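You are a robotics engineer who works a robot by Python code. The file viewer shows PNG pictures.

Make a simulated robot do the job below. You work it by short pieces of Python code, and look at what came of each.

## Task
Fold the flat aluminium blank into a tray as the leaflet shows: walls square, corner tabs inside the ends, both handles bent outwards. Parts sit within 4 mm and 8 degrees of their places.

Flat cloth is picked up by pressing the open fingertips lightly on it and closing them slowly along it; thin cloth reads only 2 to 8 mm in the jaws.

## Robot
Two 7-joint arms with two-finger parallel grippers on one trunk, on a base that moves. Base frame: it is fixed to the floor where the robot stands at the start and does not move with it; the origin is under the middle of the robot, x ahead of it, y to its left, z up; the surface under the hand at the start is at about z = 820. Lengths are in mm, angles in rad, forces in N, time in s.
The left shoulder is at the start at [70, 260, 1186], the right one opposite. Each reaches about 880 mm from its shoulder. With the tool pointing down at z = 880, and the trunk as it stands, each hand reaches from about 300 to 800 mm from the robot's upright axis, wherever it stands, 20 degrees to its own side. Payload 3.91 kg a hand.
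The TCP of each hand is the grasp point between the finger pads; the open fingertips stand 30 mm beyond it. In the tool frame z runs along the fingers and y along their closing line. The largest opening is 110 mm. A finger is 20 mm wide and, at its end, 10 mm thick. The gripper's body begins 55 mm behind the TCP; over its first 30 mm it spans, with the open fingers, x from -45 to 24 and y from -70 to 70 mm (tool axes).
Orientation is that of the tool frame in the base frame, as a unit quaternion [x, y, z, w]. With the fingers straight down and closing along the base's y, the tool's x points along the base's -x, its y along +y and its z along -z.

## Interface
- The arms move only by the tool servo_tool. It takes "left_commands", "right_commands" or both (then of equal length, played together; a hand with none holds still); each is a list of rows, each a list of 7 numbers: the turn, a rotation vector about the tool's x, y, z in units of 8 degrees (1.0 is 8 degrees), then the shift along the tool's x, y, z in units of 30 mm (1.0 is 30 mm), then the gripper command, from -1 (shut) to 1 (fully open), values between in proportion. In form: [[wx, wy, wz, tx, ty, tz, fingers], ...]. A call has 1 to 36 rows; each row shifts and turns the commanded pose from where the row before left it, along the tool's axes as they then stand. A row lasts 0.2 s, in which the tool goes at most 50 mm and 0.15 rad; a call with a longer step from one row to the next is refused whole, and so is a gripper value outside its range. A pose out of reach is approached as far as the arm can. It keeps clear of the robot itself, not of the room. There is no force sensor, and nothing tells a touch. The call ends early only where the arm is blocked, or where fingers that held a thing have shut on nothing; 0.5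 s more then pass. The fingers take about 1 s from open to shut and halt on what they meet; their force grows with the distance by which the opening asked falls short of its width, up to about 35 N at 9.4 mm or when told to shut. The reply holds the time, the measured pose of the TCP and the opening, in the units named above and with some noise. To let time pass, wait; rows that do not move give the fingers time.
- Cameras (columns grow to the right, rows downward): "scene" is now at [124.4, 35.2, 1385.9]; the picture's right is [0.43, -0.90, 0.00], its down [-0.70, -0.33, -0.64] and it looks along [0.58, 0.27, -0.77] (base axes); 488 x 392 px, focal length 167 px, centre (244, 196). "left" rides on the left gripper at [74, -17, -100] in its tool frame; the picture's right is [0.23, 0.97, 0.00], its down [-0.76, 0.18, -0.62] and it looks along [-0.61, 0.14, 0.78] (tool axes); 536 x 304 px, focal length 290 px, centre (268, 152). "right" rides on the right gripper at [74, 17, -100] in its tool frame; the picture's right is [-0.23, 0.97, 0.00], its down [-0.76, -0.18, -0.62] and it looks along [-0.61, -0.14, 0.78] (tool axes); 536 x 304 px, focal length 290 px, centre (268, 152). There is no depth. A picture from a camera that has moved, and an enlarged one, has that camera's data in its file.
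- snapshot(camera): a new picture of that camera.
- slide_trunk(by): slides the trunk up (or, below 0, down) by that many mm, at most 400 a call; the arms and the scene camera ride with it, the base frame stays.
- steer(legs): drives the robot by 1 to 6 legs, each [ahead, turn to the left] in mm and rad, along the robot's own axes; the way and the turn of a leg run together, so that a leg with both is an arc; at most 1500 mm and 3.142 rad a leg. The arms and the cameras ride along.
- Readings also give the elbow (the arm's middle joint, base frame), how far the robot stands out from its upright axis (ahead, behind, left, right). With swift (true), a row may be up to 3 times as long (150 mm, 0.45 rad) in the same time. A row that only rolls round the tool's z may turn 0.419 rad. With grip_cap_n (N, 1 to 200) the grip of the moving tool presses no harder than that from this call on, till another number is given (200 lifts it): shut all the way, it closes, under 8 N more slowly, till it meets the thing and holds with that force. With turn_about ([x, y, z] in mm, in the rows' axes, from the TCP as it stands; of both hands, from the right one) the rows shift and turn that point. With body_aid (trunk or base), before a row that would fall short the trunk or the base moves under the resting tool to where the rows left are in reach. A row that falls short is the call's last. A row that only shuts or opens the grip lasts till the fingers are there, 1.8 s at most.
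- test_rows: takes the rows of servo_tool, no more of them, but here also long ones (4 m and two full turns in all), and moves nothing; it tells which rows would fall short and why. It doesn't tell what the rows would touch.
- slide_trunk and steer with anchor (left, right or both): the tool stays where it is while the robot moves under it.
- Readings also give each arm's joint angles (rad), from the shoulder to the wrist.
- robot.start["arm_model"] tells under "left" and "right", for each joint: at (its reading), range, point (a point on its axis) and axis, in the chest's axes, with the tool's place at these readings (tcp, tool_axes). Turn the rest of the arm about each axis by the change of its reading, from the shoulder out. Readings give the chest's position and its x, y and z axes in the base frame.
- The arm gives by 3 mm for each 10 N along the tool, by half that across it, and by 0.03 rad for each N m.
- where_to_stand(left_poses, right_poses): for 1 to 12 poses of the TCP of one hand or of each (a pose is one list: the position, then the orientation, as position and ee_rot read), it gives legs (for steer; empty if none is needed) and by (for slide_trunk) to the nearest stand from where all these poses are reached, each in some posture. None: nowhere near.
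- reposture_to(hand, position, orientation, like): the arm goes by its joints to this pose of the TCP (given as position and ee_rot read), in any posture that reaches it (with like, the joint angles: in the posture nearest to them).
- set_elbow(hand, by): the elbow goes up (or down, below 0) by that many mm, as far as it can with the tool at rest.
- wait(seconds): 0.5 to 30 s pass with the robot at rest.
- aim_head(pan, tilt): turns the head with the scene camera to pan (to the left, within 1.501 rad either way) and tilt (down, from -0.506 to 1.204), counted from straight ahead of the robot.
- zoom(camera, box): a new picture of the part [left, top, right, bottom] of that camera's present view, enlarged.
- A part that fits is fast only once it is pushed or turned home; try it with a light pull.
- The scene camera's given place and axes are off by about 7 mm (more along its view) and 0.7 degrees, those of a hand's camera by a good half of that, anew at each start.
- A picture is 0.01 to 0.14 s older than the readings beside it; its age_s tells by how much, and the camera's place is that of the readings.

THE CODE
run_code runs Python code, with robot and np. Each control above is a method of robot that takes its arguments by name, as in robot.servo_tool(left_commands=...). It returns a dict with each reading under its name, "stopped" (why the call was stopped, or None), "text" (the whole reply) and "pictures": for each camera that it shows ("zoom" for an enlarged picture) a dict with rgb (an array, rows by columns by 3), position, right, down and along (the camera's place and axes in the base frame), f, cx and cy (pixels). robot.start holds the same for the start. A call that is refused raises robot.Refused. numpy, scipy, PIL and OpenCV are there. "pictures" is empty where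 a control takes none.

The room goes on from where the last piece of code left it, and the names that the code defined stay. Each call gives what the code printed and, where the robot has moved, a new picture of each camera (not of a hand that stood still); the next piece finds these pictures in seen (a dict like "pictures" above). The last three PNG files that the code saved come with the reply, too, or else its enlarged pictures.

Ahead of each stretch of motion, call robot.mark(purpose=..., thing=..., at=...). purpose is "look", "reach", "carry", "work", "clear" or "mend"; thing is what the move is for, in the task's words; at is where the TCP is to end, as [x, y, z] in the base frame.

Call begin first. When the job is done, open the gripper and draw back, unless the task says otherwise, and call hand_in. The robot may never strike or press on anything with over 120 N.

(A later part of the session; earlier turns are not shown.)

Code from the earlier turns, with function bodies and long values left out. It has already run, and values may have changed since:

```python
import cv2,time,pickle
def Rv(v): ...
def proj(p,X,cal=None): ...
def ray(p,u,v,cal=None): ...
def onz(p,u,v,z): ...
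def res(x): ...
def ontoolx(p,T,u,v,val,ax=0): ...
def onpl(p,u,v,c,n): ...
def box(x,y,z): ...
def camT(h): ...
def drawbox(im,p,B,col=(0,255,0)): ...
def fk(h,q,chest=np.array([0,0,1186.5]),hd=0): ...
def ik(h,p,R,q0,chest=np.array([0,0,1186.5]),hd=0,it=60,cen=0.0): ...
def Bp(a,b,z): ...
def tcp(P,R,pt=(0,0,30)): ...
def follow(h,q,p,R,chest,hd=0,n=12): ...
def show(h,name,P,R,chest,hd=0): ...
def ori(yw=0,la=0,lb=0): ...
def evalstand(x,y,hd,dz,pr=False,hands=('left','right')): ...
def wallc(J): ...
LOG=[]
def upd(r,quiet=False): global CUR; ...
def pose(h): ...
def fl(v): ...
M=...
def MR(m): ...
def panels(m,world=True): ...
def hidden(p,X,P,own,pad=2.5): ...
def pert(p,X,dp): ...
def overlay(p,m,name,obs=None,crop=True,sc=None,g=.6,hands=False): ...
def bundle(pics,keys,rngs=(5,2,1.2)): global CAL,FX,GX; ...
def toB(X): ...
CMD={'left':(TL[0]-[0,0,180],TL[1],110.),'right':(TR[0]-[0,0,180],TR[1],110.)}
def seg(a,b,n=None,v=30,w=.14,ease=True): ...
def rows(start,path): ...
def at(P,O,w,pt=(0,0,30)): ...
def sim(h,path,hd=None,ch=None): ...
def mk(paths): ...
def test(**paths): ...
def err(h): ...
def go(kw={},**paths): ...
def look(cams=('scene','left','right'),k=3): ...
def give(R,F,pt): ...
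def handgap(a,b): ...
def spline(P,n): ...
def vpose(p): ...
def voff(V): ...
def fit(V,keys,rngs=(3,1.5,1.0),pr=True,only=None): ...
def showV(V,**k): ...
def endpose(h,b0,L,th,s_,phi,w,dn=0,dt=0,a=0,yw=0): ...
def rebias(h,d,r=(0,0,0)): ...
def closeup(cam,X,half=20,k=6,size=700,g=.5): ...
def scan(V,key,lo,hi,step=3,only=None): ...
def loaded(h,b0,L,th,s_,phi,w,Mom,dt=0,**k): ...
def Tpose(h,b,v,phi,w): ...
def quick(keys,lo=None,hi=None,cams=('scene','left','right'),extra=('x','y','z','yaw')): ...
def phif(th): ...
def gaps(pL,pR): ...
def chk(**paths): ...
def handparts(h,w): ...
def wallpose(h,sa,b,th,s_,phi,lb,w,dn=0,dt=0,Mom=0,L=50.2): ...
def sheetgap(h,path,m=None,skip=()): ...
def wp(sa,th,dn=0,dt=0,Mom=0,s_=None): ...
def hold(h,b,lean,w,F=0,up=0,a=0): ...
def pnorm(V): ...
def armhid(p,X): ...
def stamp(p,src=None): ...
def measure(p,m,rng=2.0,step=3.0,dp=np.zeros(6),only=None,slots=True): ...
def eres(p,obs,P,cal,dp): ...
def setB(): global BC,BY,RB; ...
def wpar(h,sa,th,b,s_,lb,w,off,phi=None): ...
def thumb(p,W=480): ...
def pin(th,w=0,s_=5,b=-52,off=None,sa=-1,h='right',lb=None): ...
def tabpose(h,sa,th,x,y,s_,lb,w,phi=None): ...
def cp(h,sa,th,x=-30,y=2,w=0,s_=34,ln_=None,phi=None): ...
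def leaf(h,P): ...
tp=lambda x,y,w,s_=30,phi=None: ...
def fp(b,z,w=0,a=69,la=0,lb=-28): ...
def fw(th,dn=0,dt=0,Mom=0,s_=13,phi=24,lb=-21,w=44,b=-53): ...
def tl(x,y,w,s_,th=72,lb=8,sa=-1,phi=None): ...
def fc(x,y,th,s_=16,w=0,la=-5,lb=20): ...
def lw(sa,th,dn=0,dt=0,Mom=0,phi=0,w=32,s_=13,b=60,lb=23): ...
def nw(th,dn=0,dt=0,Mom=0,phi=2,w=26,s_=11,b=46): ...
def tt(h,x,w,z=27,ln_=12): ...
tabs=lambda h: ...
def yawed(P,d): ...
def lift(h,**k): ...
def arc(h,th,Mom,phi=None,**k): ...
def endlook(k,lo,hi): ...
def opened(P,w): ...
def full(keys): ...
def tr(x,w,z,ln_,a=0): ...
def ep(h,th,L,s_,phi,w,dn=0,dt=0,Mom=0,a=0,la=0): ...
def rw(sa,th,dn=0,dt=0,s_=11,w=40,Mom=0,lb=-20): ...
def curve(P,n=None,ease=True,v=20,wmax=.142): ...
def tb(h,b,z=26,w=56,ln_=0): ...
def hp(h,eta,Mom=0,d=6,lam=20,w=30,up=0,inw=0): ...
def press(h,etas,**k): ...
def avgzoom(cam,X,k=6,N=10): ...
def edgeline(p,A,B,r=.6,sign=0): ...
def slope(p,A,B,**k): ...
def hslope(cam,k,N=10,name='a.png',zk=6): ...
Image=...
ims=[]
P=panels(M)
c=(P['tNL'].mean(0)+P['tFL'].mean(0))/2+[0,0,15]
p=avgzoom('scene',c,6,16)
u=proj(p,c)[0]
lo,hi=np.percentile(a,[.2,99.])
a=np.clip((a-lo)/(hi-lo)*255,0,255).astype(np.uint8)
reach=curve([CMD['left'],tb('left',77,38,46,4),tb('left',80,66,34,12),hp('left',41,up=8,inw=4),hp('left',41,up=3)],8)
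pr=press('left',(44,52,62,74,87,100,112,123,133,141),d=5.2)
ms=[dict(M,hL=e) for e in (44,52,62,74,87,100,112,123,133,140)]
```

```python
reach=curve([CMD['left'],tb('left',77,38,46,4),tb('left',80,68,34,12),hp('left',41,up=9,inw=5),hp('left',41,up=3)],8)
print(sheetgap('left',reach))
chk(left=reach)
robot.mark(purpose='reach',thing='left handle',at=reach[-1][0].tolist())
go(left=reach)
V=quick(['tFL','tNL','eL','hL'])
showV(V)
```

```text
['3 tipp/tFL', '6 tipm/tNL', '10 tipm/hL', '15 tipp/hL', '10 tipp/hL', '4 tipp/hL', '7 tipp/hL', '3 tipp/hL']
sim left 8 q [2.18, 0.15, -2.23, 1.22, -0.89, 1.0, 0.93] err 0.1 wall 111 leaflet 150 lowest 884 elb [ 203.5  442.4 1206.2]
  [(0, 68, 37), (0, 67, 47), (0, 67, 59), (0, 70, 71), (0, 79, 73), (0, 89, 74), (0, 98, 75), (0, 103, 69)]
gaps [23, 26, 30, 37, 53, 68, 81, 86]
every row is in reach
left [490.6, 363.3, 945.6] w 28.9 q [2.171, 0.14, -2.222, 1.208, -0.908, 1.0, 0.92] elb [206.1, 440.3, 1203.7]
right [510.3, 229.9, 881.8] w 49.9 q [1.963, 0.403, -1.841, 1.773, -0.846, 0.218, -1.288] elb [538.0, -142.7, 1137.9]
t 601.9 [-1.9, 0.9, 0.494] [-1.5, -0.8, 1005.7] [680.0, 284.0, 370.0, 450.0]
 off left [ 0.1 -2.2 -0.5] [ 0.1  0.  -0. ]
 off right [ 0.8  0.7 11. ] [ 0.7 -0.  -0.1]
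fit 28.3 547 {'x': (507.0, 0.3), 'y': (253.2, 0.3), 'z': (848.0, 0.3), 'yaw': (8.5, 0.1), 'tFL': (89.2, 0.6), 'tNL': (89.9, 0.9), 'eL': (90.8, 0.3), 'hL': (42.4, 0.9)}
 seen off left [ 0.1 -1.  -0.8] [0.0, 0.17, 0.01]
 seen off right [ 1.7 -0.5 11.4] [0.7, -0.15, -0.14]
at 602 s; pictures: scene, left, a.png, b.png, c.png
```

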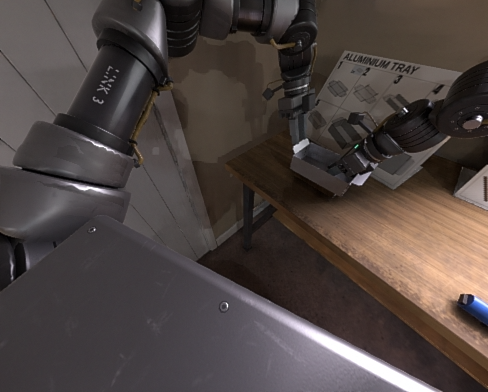

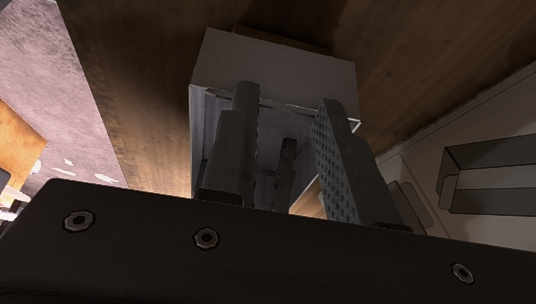

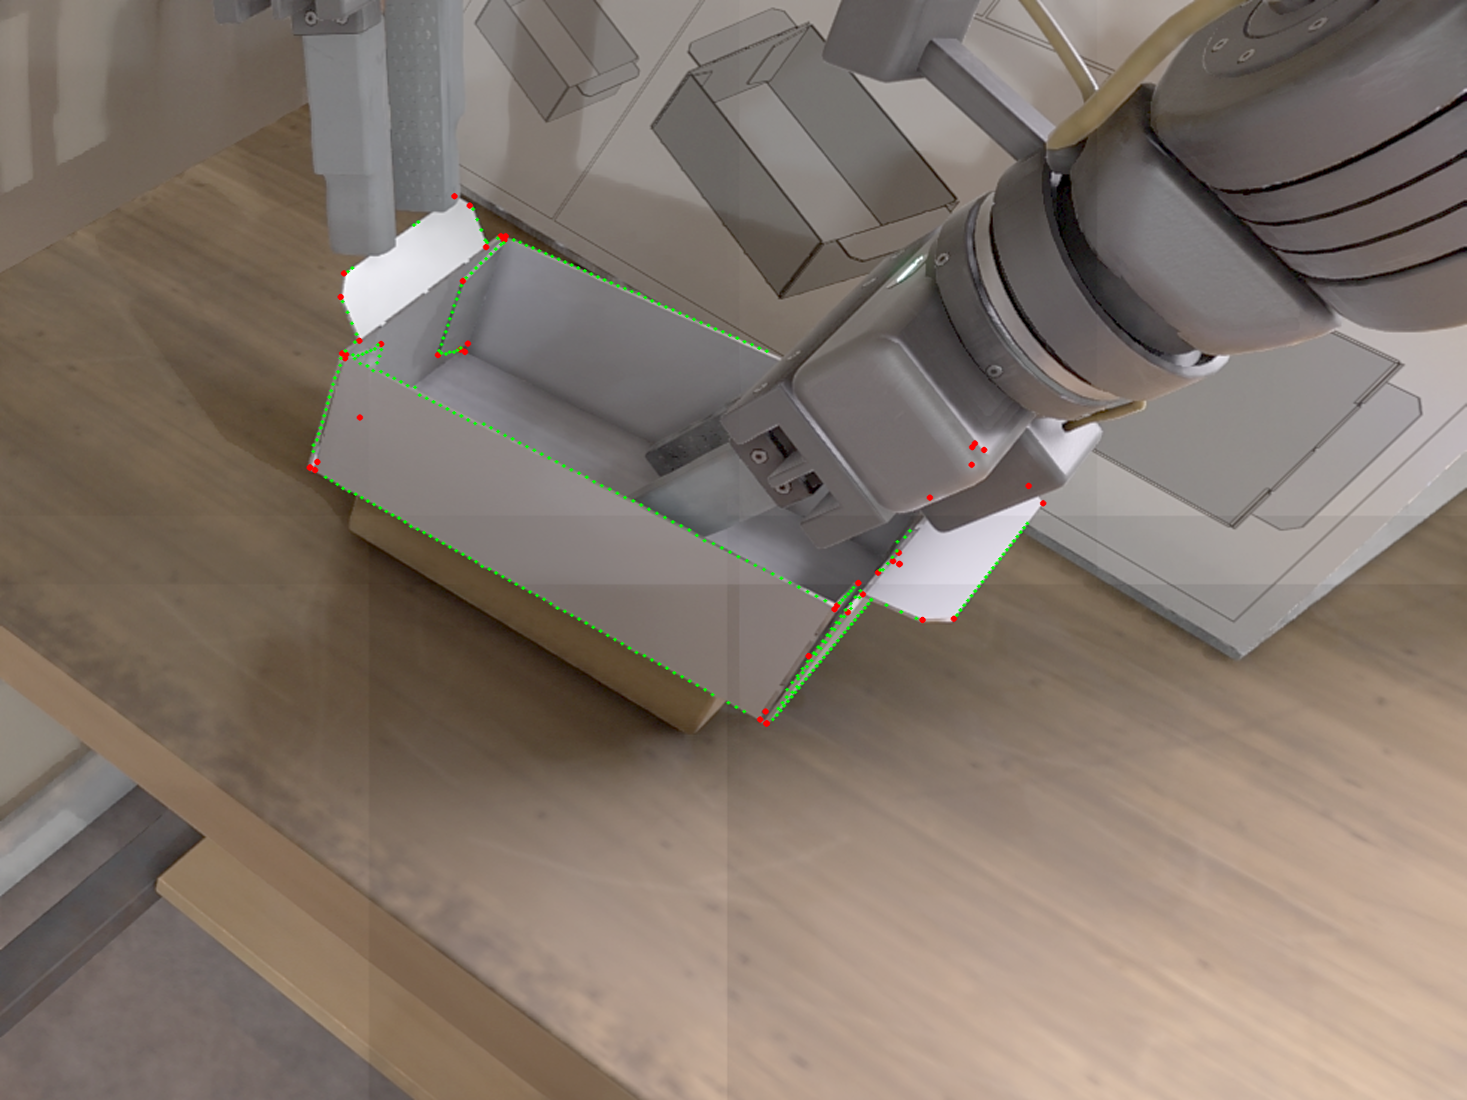

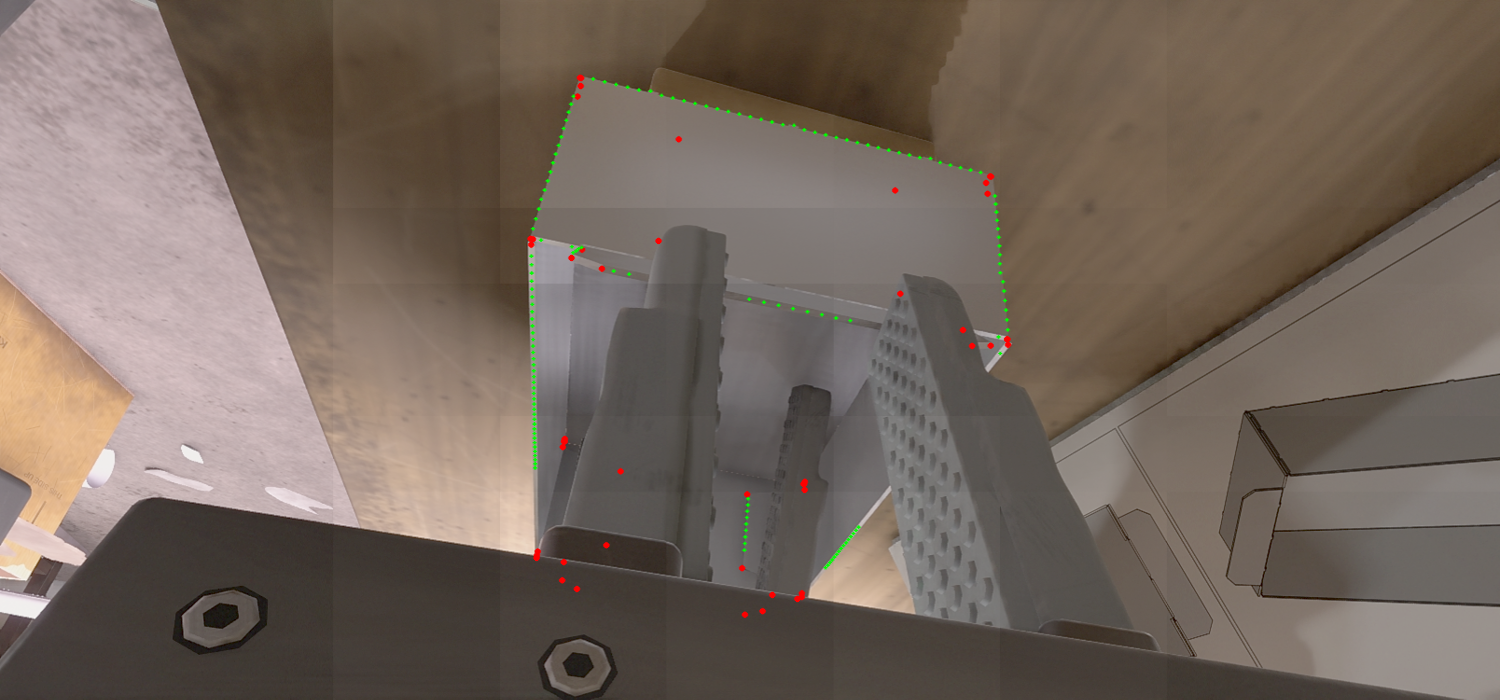

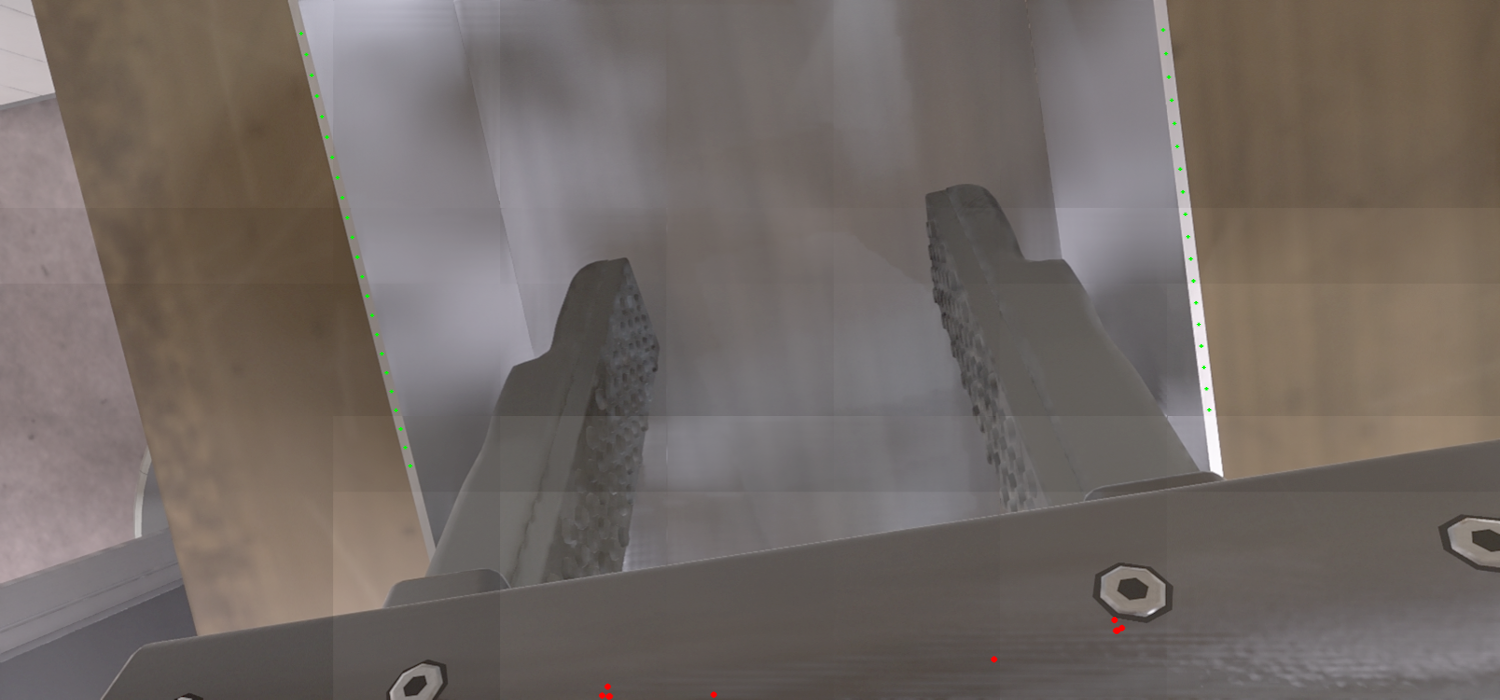

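```python
pr=press('left',(44,52,62,74,87,100,112,123),d=5.2,inw=-.3)
chk(left=pr)
robot.mark(purpose='work',thing='left handle',at=press('left',(141,),d=5.2)[0][0].tolist())
go(left=pr)
M['hL']=120
V=quick(['hL'],95,145)
fit(V,['x','y','z','yaw','eL','hL'],rngs=(2,1.2))
showV(V)
```

```text
sim left 8 q [2.12, 0.18, -2.21, 1.26, -0.88, 0.92, 0.93] err 0.1 wall 98 leaflet 166 lowest 880 elb [ 207.9  455.5 1186.9]
  [(0, 104, 64), (0, 106, 62), (0, 108, 58), (0, 110, 54), (0, 110, 49), (0, 110, 44), (0, 109, 38), (0, 107, 35)]
gaps [87, 89, 92, 94, 96, 96, 95, 94]
every row is in reach
left [490.9, 367.9, 917.2] w 28.9 q [2.119, 0.166, -2.204, 1.241, -0.892, 0.93, 0.923] elb [210.4, 455.7, 1187.3]
right [510.3, 229.9, 881.8] w 49.9 q [1.963, 0.403, -1.841, 1.772, -0.846, 0.218, -1.29] elb [542.6, -139.1, 1138.9]
t 603.9 [-1.9, 0.9, 0.494] [-1.9, -0.7, 1005.8] [681.0, 284.0, 380.0, 450.0]
 off left [ 1.  -1.6  5. ] [ 0.  -0.1  0.1]
 off right [ 0.8  0.7 11. ] [ 0.7 -0.2  0. ]
hL [(30, 131.0), (29, 134.0), (28, 128.0), (27, 140.0)]
fit 25.0 494 {'x': (506.6, 0.3), 'y': (253.3, 0.3), 'z': (848.1, 0.3), 'yaw': (8.4, 0.1), 'hL': (129.9, 0.6)}
 seen off left [-0.1 -0.6  3.1] [0.03, 0.01, 0.08]
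 seen off right [ 1.3 -0.4 11.5] [0.68, -0.18, -0.14]
fit 25.1 494 {'x': (506.6, 0.3), 'y': (253.3, 0.3), 'z': (848.1, 0.3), 'yaw': (8.4, 0.1), 'eL': (90.8, 0.3), 'hL': (129.9, 0.6)}
 seen off left [-0.  -0.6  3.1] [0.03, 0.01, 0.08]
 seen off right [ 1.3 -0.4 11.5] [0.68, -0.18, -0.14]
at 604 s; pictures: scene, left, a.png, b.png, c.png
```

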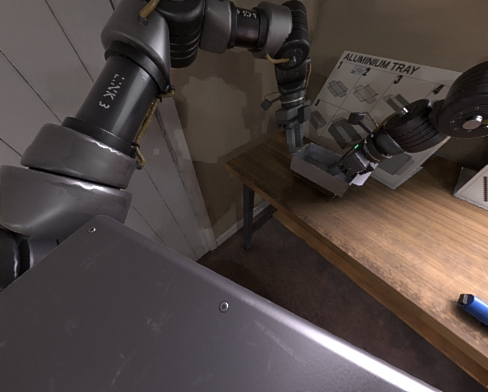

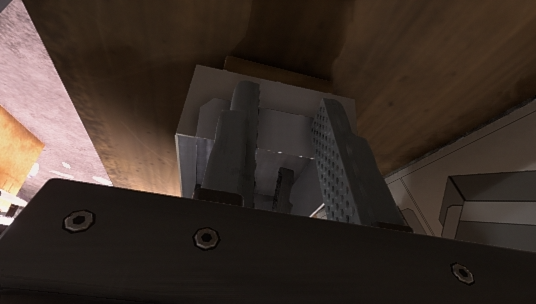

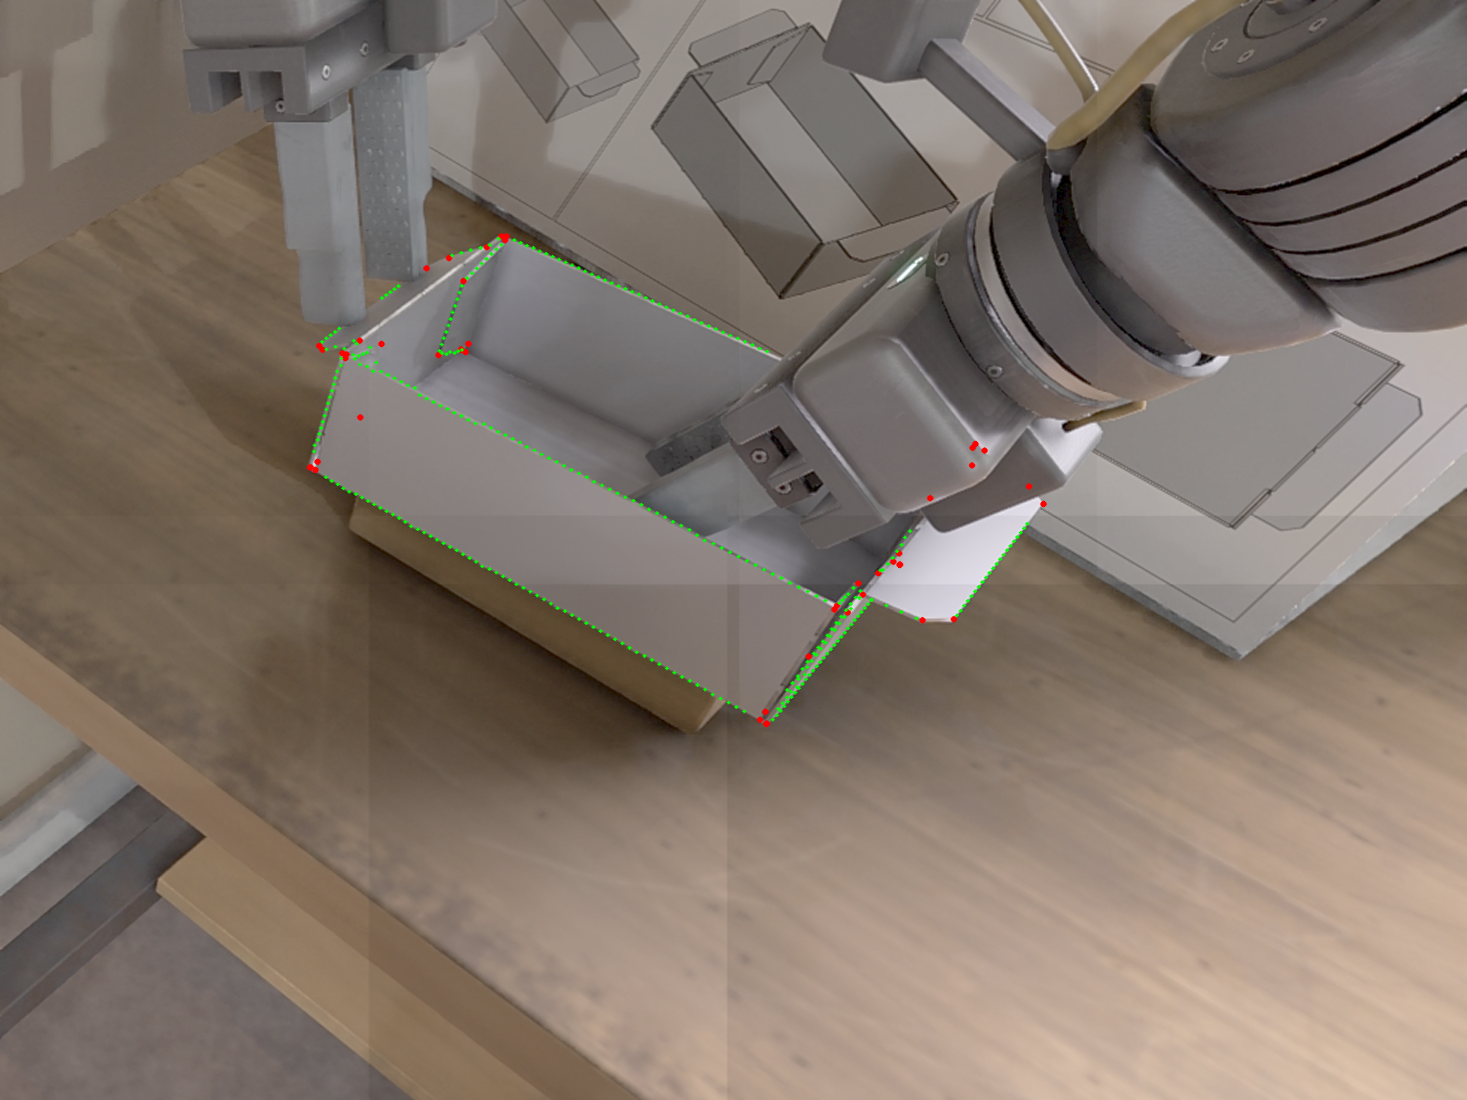

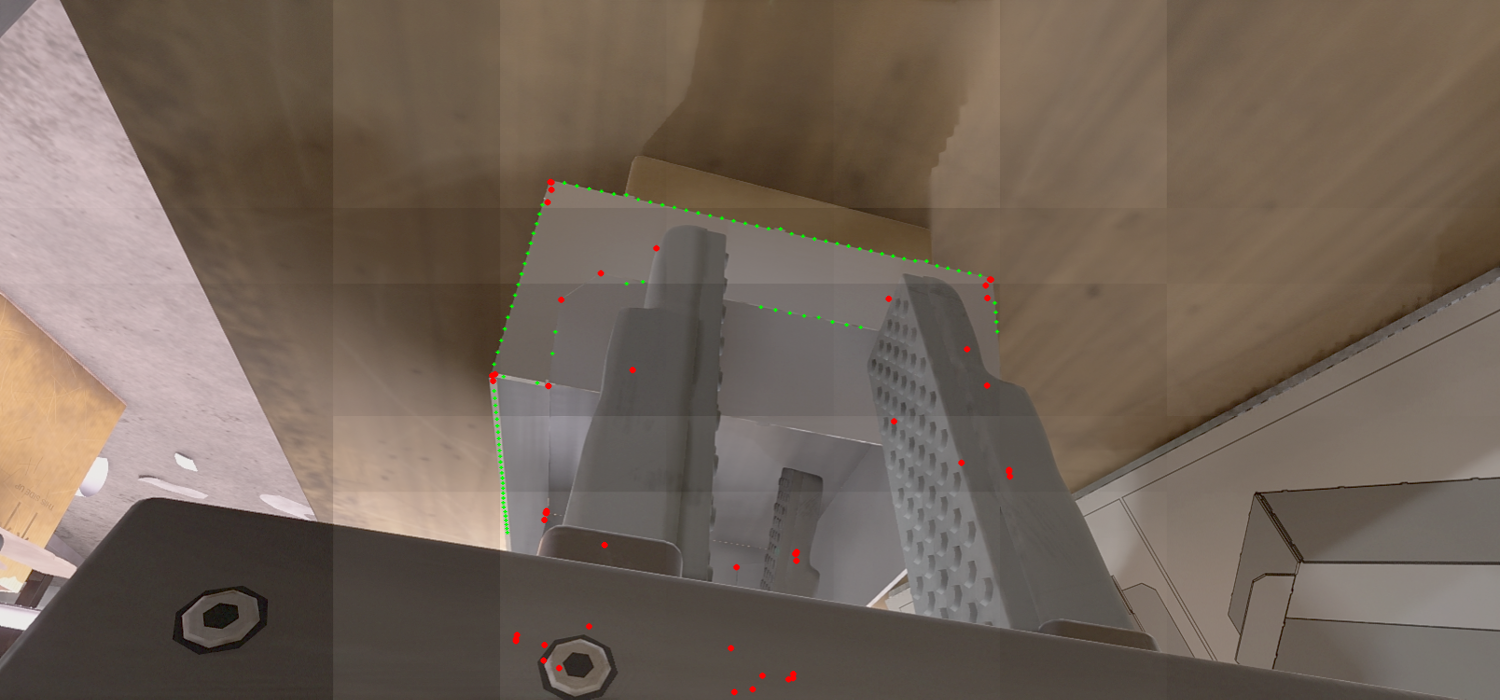

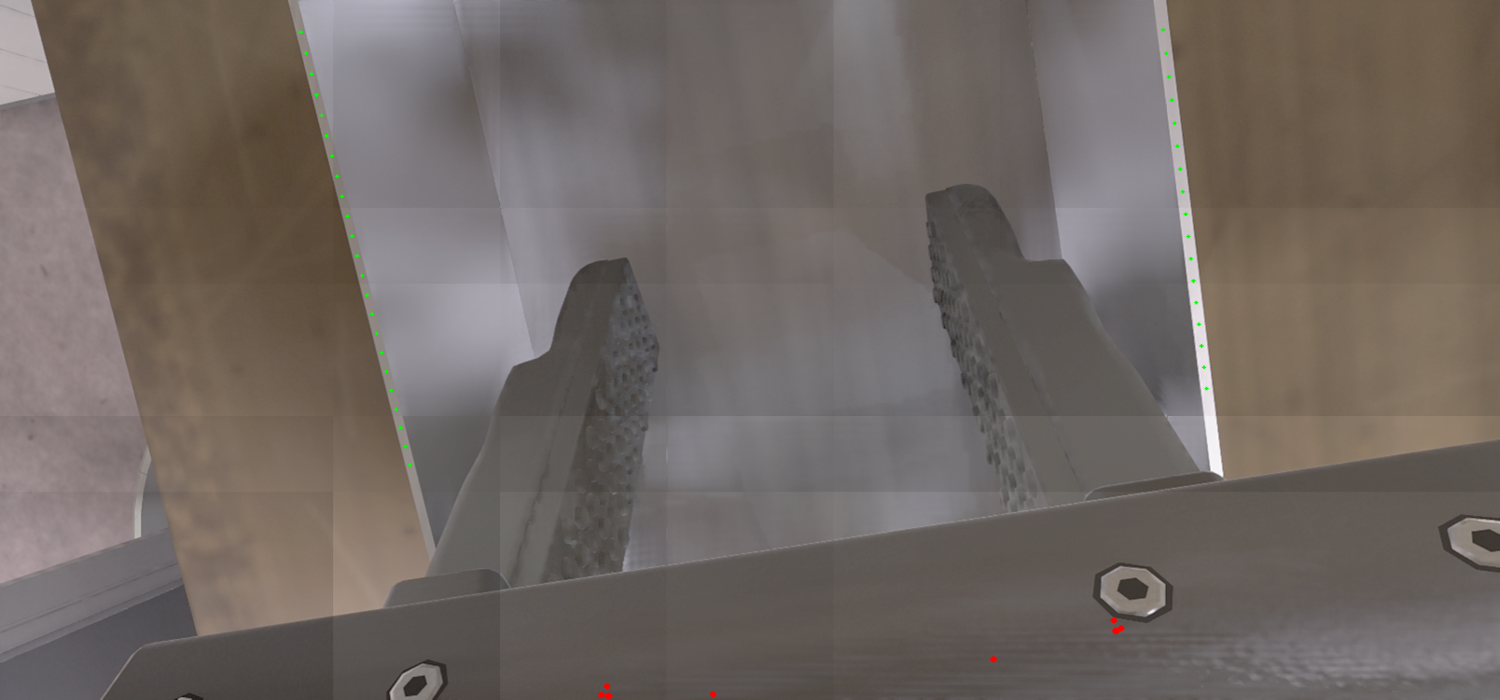

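```python
pr=press('left',(131,137),d=5.2,inw=-.3)
chk(left=pr)
go(left=pr)
M['hL']=139
V=quick(['hL'],125,155)
fit(V,['x','y','z','yaw','eL','hL'],rngs=(2,1.2))
showV(V[:2]) if isinstance(V,list) else showV(V)
```

```text
sim left 2 q [2.11, 0.18, -2.2, 1.26, -0.89, 0.91, 0.93] err 0.0 wall 98 leaflet 164 lowest 877 elb [ 209.2  455.5 1184.7]
  [(0, 105, 34), (0, 104, 32)]
gaps [93, 92]
every row is in reach
left [489.1, 367.2, 914.1] w 28.9 q [2.115, 0.166, -2.199, 1.244, -0.89, 0.922, 0.927] elb [211.6, 457.2, 1186.1]
right [510.2, 229.9, 881.8] w 49.9 q [1.963, 0.403, -1.841, 1.772, -0.845, 0.218, -1.29] elb [542.6, -139.1, 1138.9]
t 604.6 [-1.9, 0.9, 0.494] [-2.2, -0.7, 1007.0] [680.0, 284.0, 380.0, 450.0]
 off left [-0.8  1.   4.8] [ 0.1 -0.3  0.2]
 off right [ 0.7  0.7 11. ] [ 0.7 -0.2  0. ]
hL [(32, 140.0), (30, 146.0), (29, 137.0), (25, 143.0)]
fit 26.6 496 {'x': (506.7, 0.3), 'y': (253.2, 0.3), 'z': (847.9, 0.3), 'yaw': (8.4, 0.1), 'hL': (140.5, 0.6)}
 seen off left [-0.1  0.5  3.5] [-0.05, -0.01, 0.13]
 seen off right [ 1.5 -0.4 11.3] [0.68, -0.19, -0.14]
fit 26.4 497 {'x': (506.7, 0.3), 'y': (253.2, 0.3), 'z': (847.9, 0.3), 'yaw': (8.4, 0.1), 'eL': (90.8, 0.3), 'hL': (140.6, 0.6)}
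 seen off left [-0.1  0.6  3.5] [-0.05, -0.01, 0.13]
 seen off right [ 1.5 -0.4 11.3] [0.68, -0.19, -0.14]
at 605 s; pictures: scene, a.png, b.png
```

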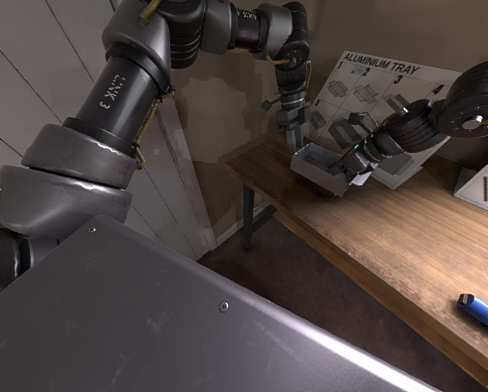

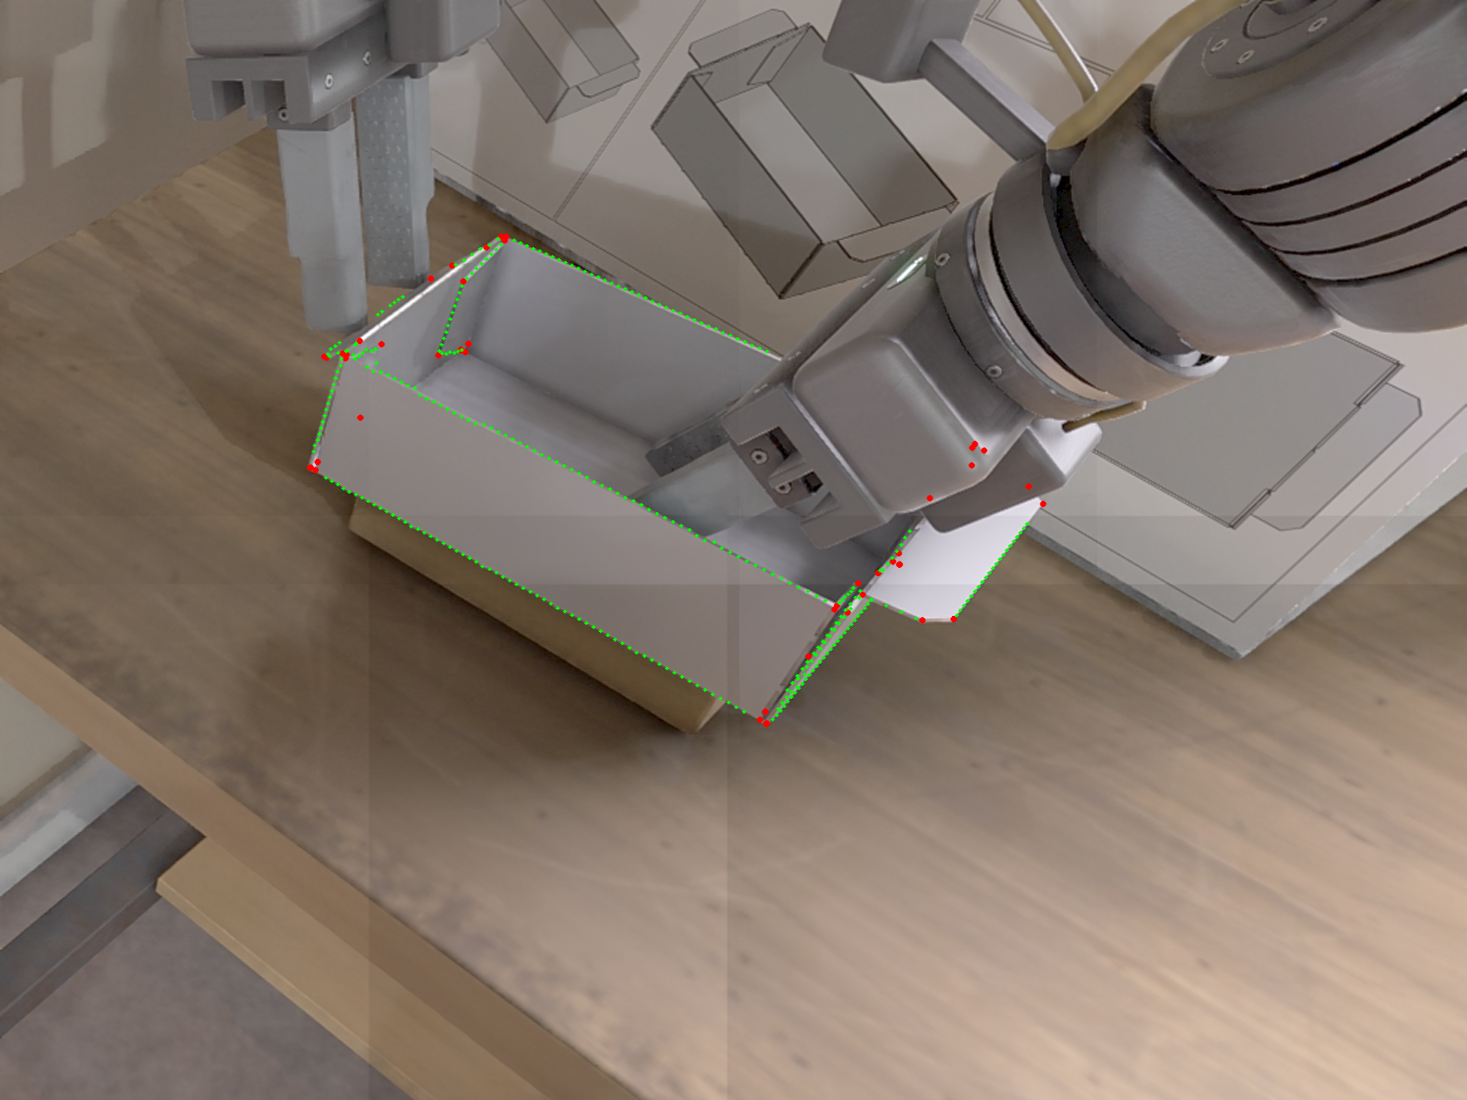

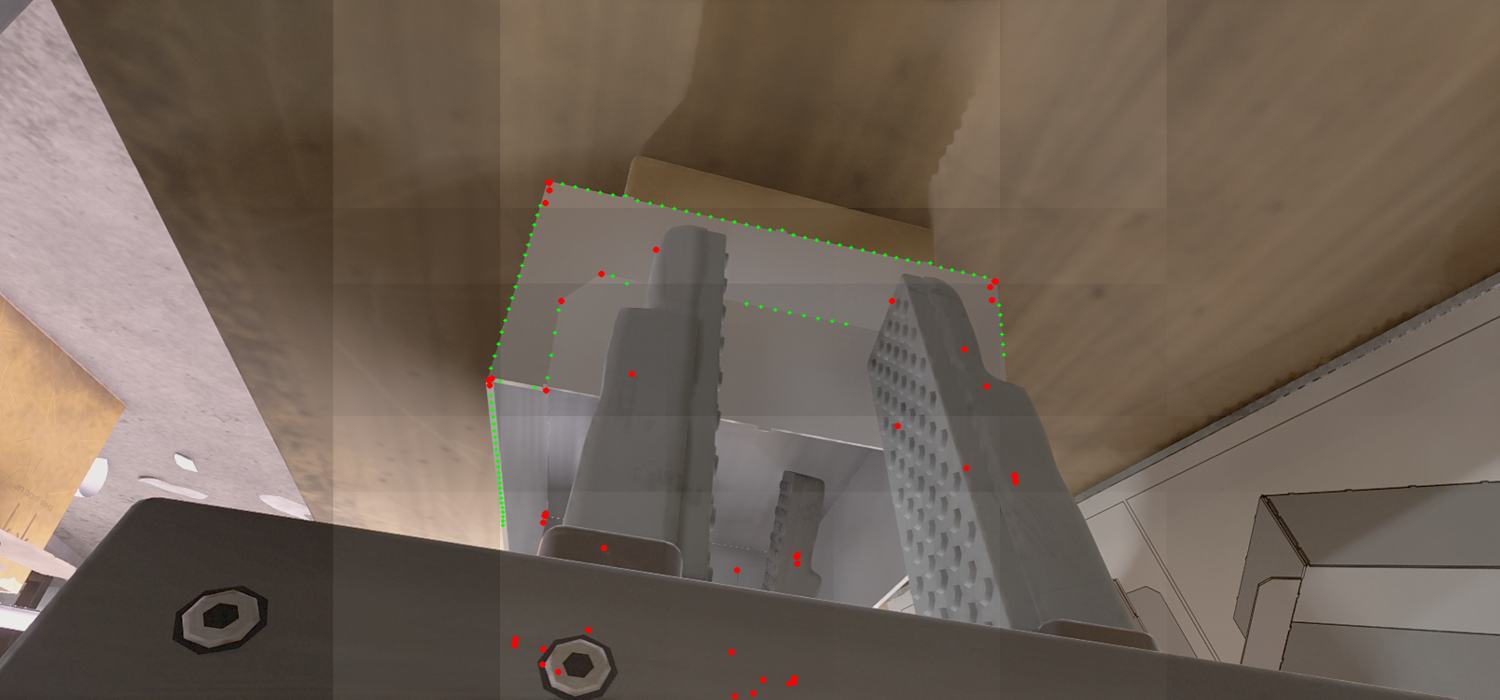

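```python
pr=press('left',(139.5,),d=5.2,inw=-.3)
go(left=pr)
upd(robot.wait(seconds=17),True)
V=quick(['hL','eL'])
print(err('left'),err('right'))
```

```text
left [489.0, 367.1, 914.0] w 28.9 q [2.114, 0.166, -2.199, 1.244, -0.892, 0.92, 0.927] elb [211.6, 457.2, 1186.1]
right [510.2, 230.0, 881.8] w 49.9 q [1.963, 0.403, -1.841, 1.772, -0.846, 0.218, -1.29] elb [542.6, -139.1, 1138.9]
t 605.1 [-1.9, 0.9, 0.494] [-2.3, -0.7, 1007.0] [680.0, 284.0, 380.0, 450.0]
 off left [-1.   1.5  5.1] [ 0.1 -0.3  0.2]
 off right [ 0.7  0.8 11. ] [ 0.7 -0.2  0. ]
fit 26.5 477 {'x': (506.4, 0.3), 'y': (253.1, 0.3), 'z': (847.9, 0.3), 'yaw': (8.3, 0.1), 'hL': (147.4, 1.2), 'eL': (90.7, 0.3)}
 seen off left [-0.3  1.   3.9] [0.01, -0.01, 0.11]
 seen off right [ 1.1 -0.6 11.3] [0.6, -0.17, -0.2]
(array([-1.2,  1.3,  5.1]), array([ 0.1, -0.3,  0.2])) (array([ 0.4,  0.6, 11. ]), array([ 0.6, -0.1, -0.1]))
at 622 s; pictures: scene, 4313_zoom.png, 4314_zoom.png, 4315_zoom.png
```

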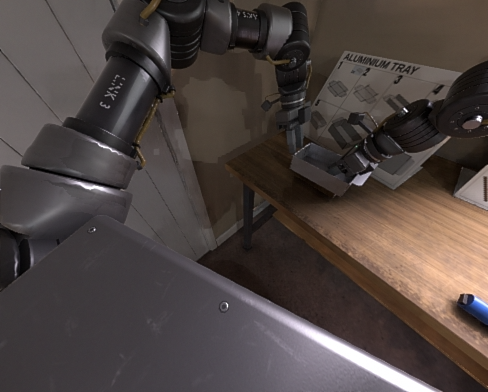

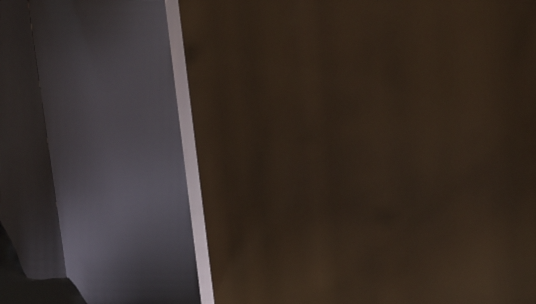

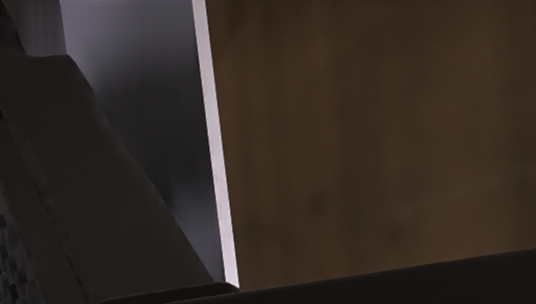

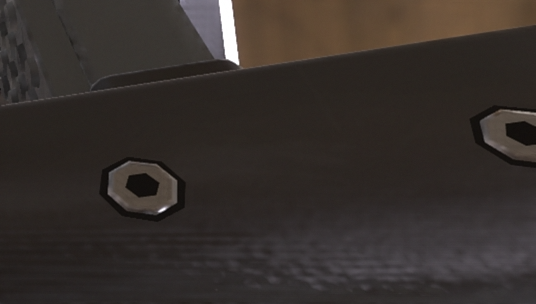

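```python
rel=[hp('left',e,m,d=5.2,inw=-.3) for e,m in ((130,150),(118,110),(106,70),(95,35),(86,0),(80,0))]+[hp('left',80,0,d=5.2,inw=.5,up=2),hp('left',82,0,d=5.2,inw=4,up=10)]
chk(left=rel)
robot.mark(purpose='clear',thing='left handle',at=rel[-1][0].tolist())
go(left=rel)
M['hL']=84
V=quick(['hL'],70,100)
fit(V,['x','y','z','yaw','eL','hL','tFL','tNL'],rngs=(2,1.2))
showV(V[:2])
hslope('scene','L',name='c.png')
```

```text
sim left 8 q [2.16, 0.16, -2.22, 1.21, -0.91, 0.98, 0.9] err 0.1 wall 99 leaflet 166 lowest 879 elb [ 204.   447.4 1201. ]
  [(0, 106, 35), (0, 109, 38), (0, 110, 43), (0, 111, 47), (0, 111, 51), (0, 111, 54), (0, 111, 56), (0, 110, 62)]
gaps [93, 95, 96, 96, 96, 95, 95, 93]
every row is in reach
left [489.9, 372.1, 939.0] w 28.9 q [2.155, 0.15, -2.224, 1.201, -0.918, 0.991, 0.895] elb [206.3, 445.0, 1198.3]
right [509.9, 229.9, 881.8] w 49.9 q [1.963, 0.403, -1.841, 1.775, -0.846, 0.216, -1.286] elb [535.0, -140.3, 1136.4]
t 624.7 [-1.9, 0.9, 0.494] [-1.8, -0.8, 1006.9] [684.0, 284.0, 374.0, 450.0]
 off left [ 0.7 -0.4 -0.1] [ 0.1  0.2 -0.1]
 off right [ 0.4  0.7 11. ] [ 0.7 -0.  -0.1]
hL [(43, 88.0), (41, 85.0), (40, 91.0), (39, 82.0)]
fit 24.6 538 {'x': (506.2, 0.3), 'y': (253.2, 0.3), 'z': (848.2, 0.3), 'yaw': (8.4, 0.1), 'hL': (85.2, 0.6)}
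 seen off left [ 0.3 -0.1 -0.7] [0.08, 0.12, 0.07]
 seen off right [ 0.9 -0.5 11.6] [0.68, -0.13, -0.19]
fit 24.8 540 {'x': (506.3, 0.3), 'y': (253.2, 0.3), 'z': (848.2, 0.3), 'yaw': (8.4, 0.1), 'eL': (90.5, 0.2), 'hL': (85.0, 0.6), 'tFL': (89.4, 0.6), 'tNL': (89.7, 1.0)}
 seen off left [ 0.4 -0.1 -0.8] [0.07, 0.12, 0.07]
 seen off right [ 1.  -0.5 11.5] [0.68, -0.13, -0.19]
scene L far 0.75 {'rise': 6.4, 'sens': 0.98, 'px': 23, 'off': -0.5, 'str': 5.56}
scene L far -0.75 {'rise': 6.2, 'sens': 0.97, 'px': 23, 'off': 2.0, 'str': 5.56}
scene L near 0.75 {'rise': 1.1, 'sens': 0.91, 'px': 24, 'off': -2.0, 'str': 2.49}
scene L near -0.75 {'rise': 6.2, 'sens': 0.91, 'px': 24, 'off': -0.1, 'str': 3.57}
at 625 s; pictures: scene, left, a.png, b.png, c.png
```

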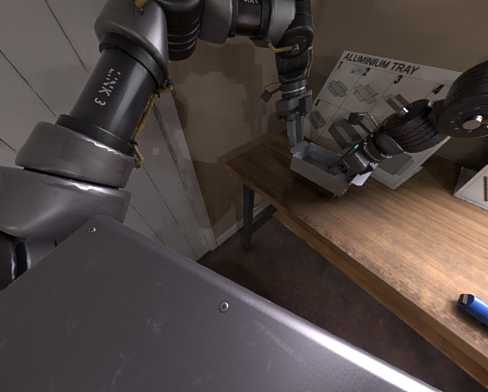

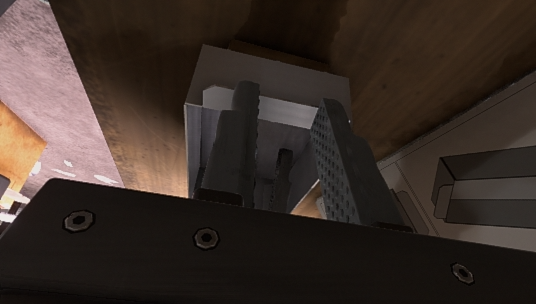

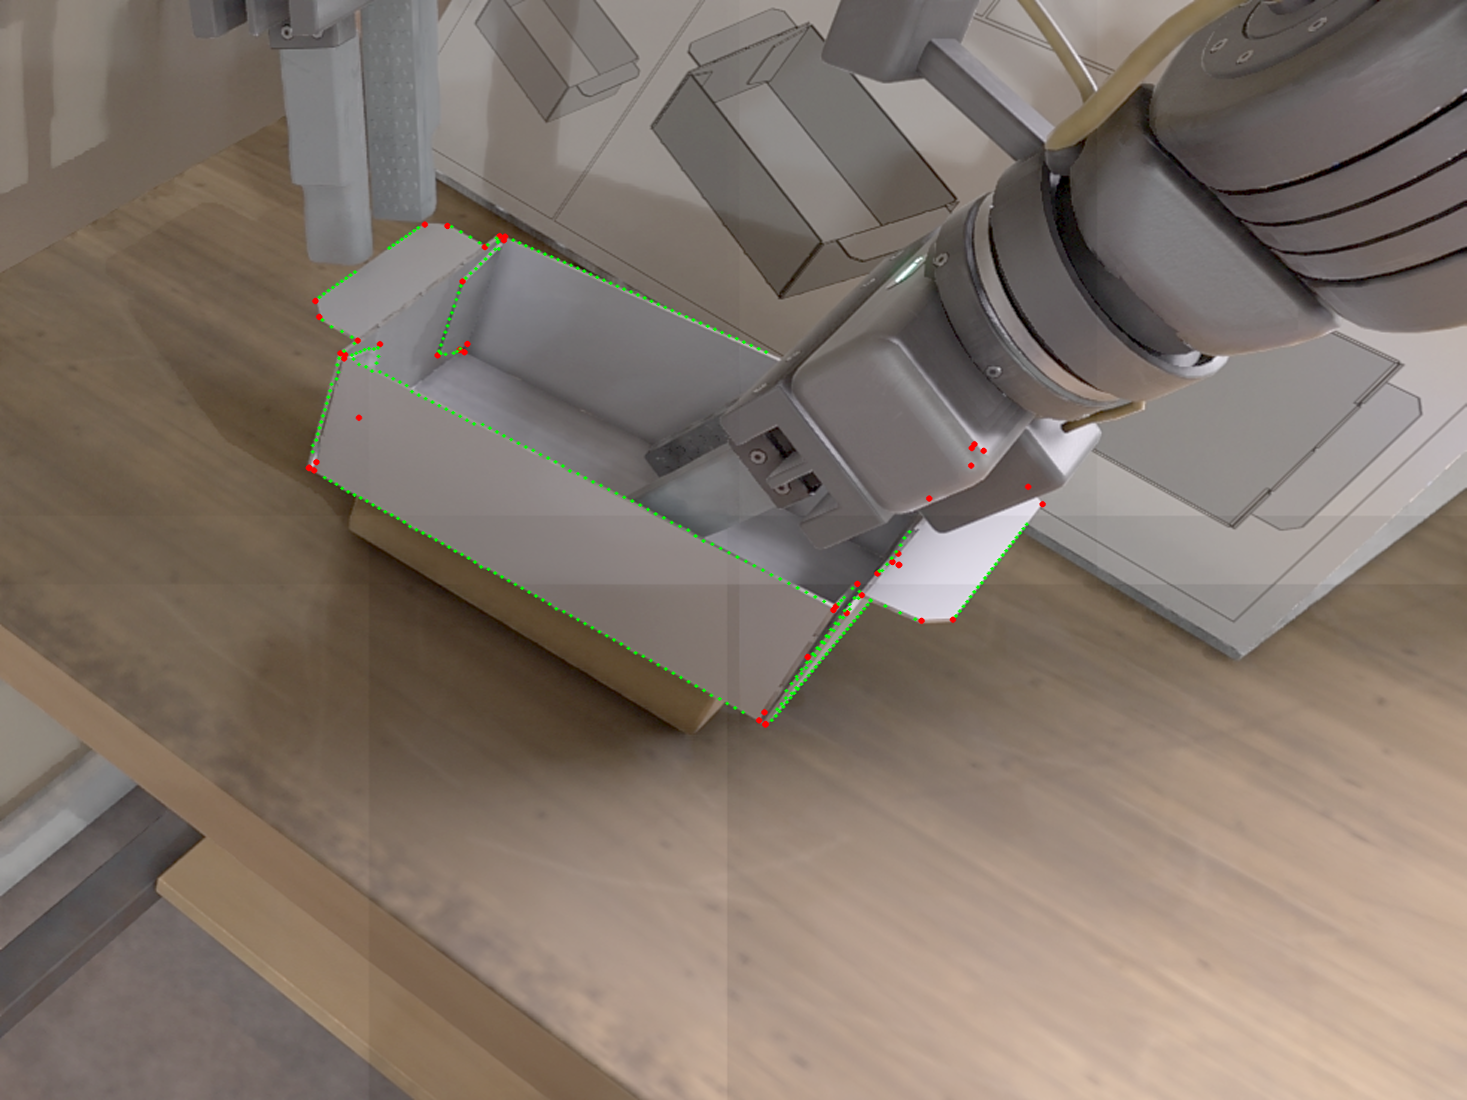

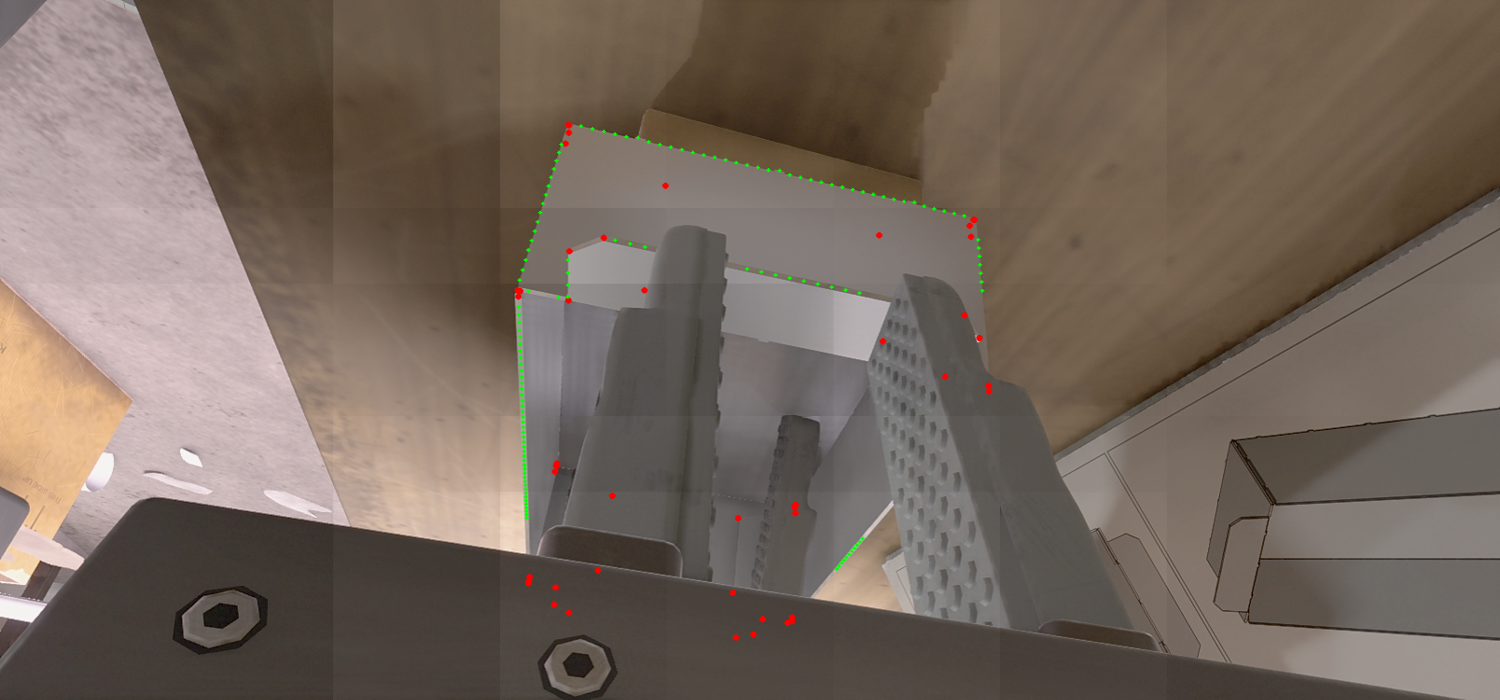

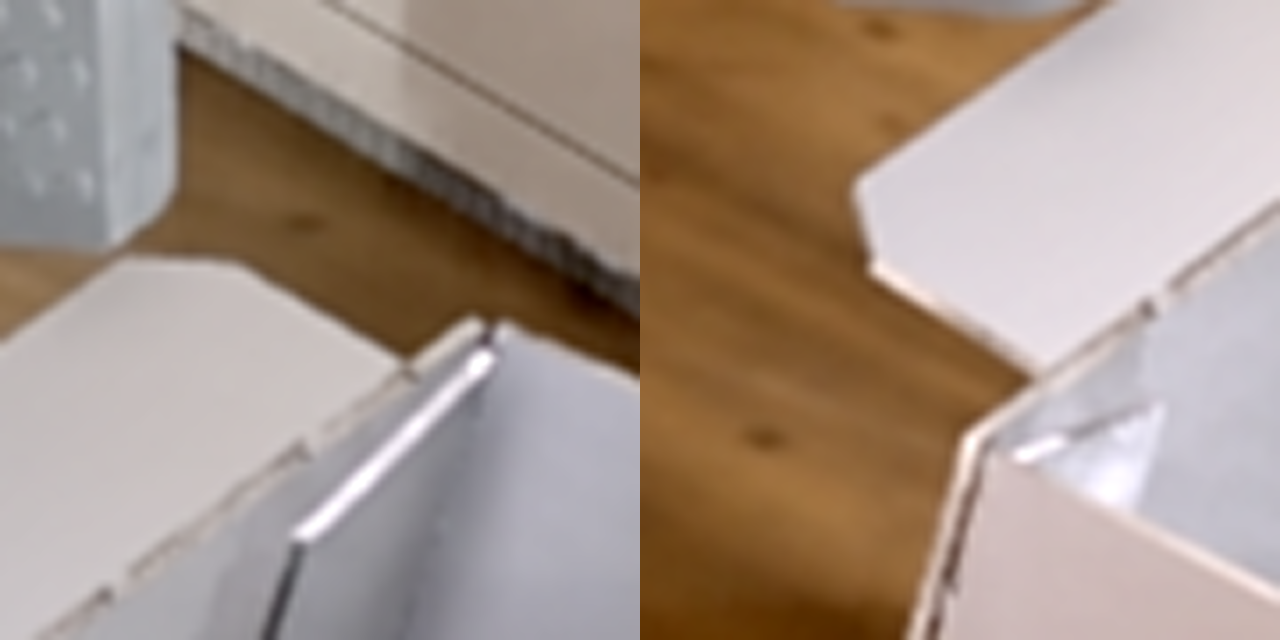

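```python
reach=curve([CMD['left'],tb('left',94,63,30,15),tb('left',75,54,30,11),tb('left',76,38,30,10)],6)
push=[tb('left',b,38,30,10) for b in (80.5,83,84.2)]
print(sheetgap('left',reach+push))
print(chk(left=reach+push))
```

```text
['11 tipm/hL', '12 tipp/hL', '13 tipm/hL', '11 tipp/eL', '8 tipp/eL', '6 tipp/tFL', '2 tipm/hL', '0 tipp/eL', '0 tipp/eL']
sim left 9 q [2.17, 0.03, -2.22, 1.26, -0.97, 0.87, 0.98] err 0.0 wall 115 leaflet 160 lowest 887 elb [ 226.1  403.9 1206.7]
  [(0, 102, 65), (0, 91, 67), (0, 79, 66), (0, 68, 61), (0, 66, 51), (0, 66, 41), (0, 71, 41), (0, 73, 41), (0, 75, 41)]
gaps [82, 68, 52, 38, 34, 35, 40, 42, 43]
every row is in reach
34
at 625 s; pictures: scene
```

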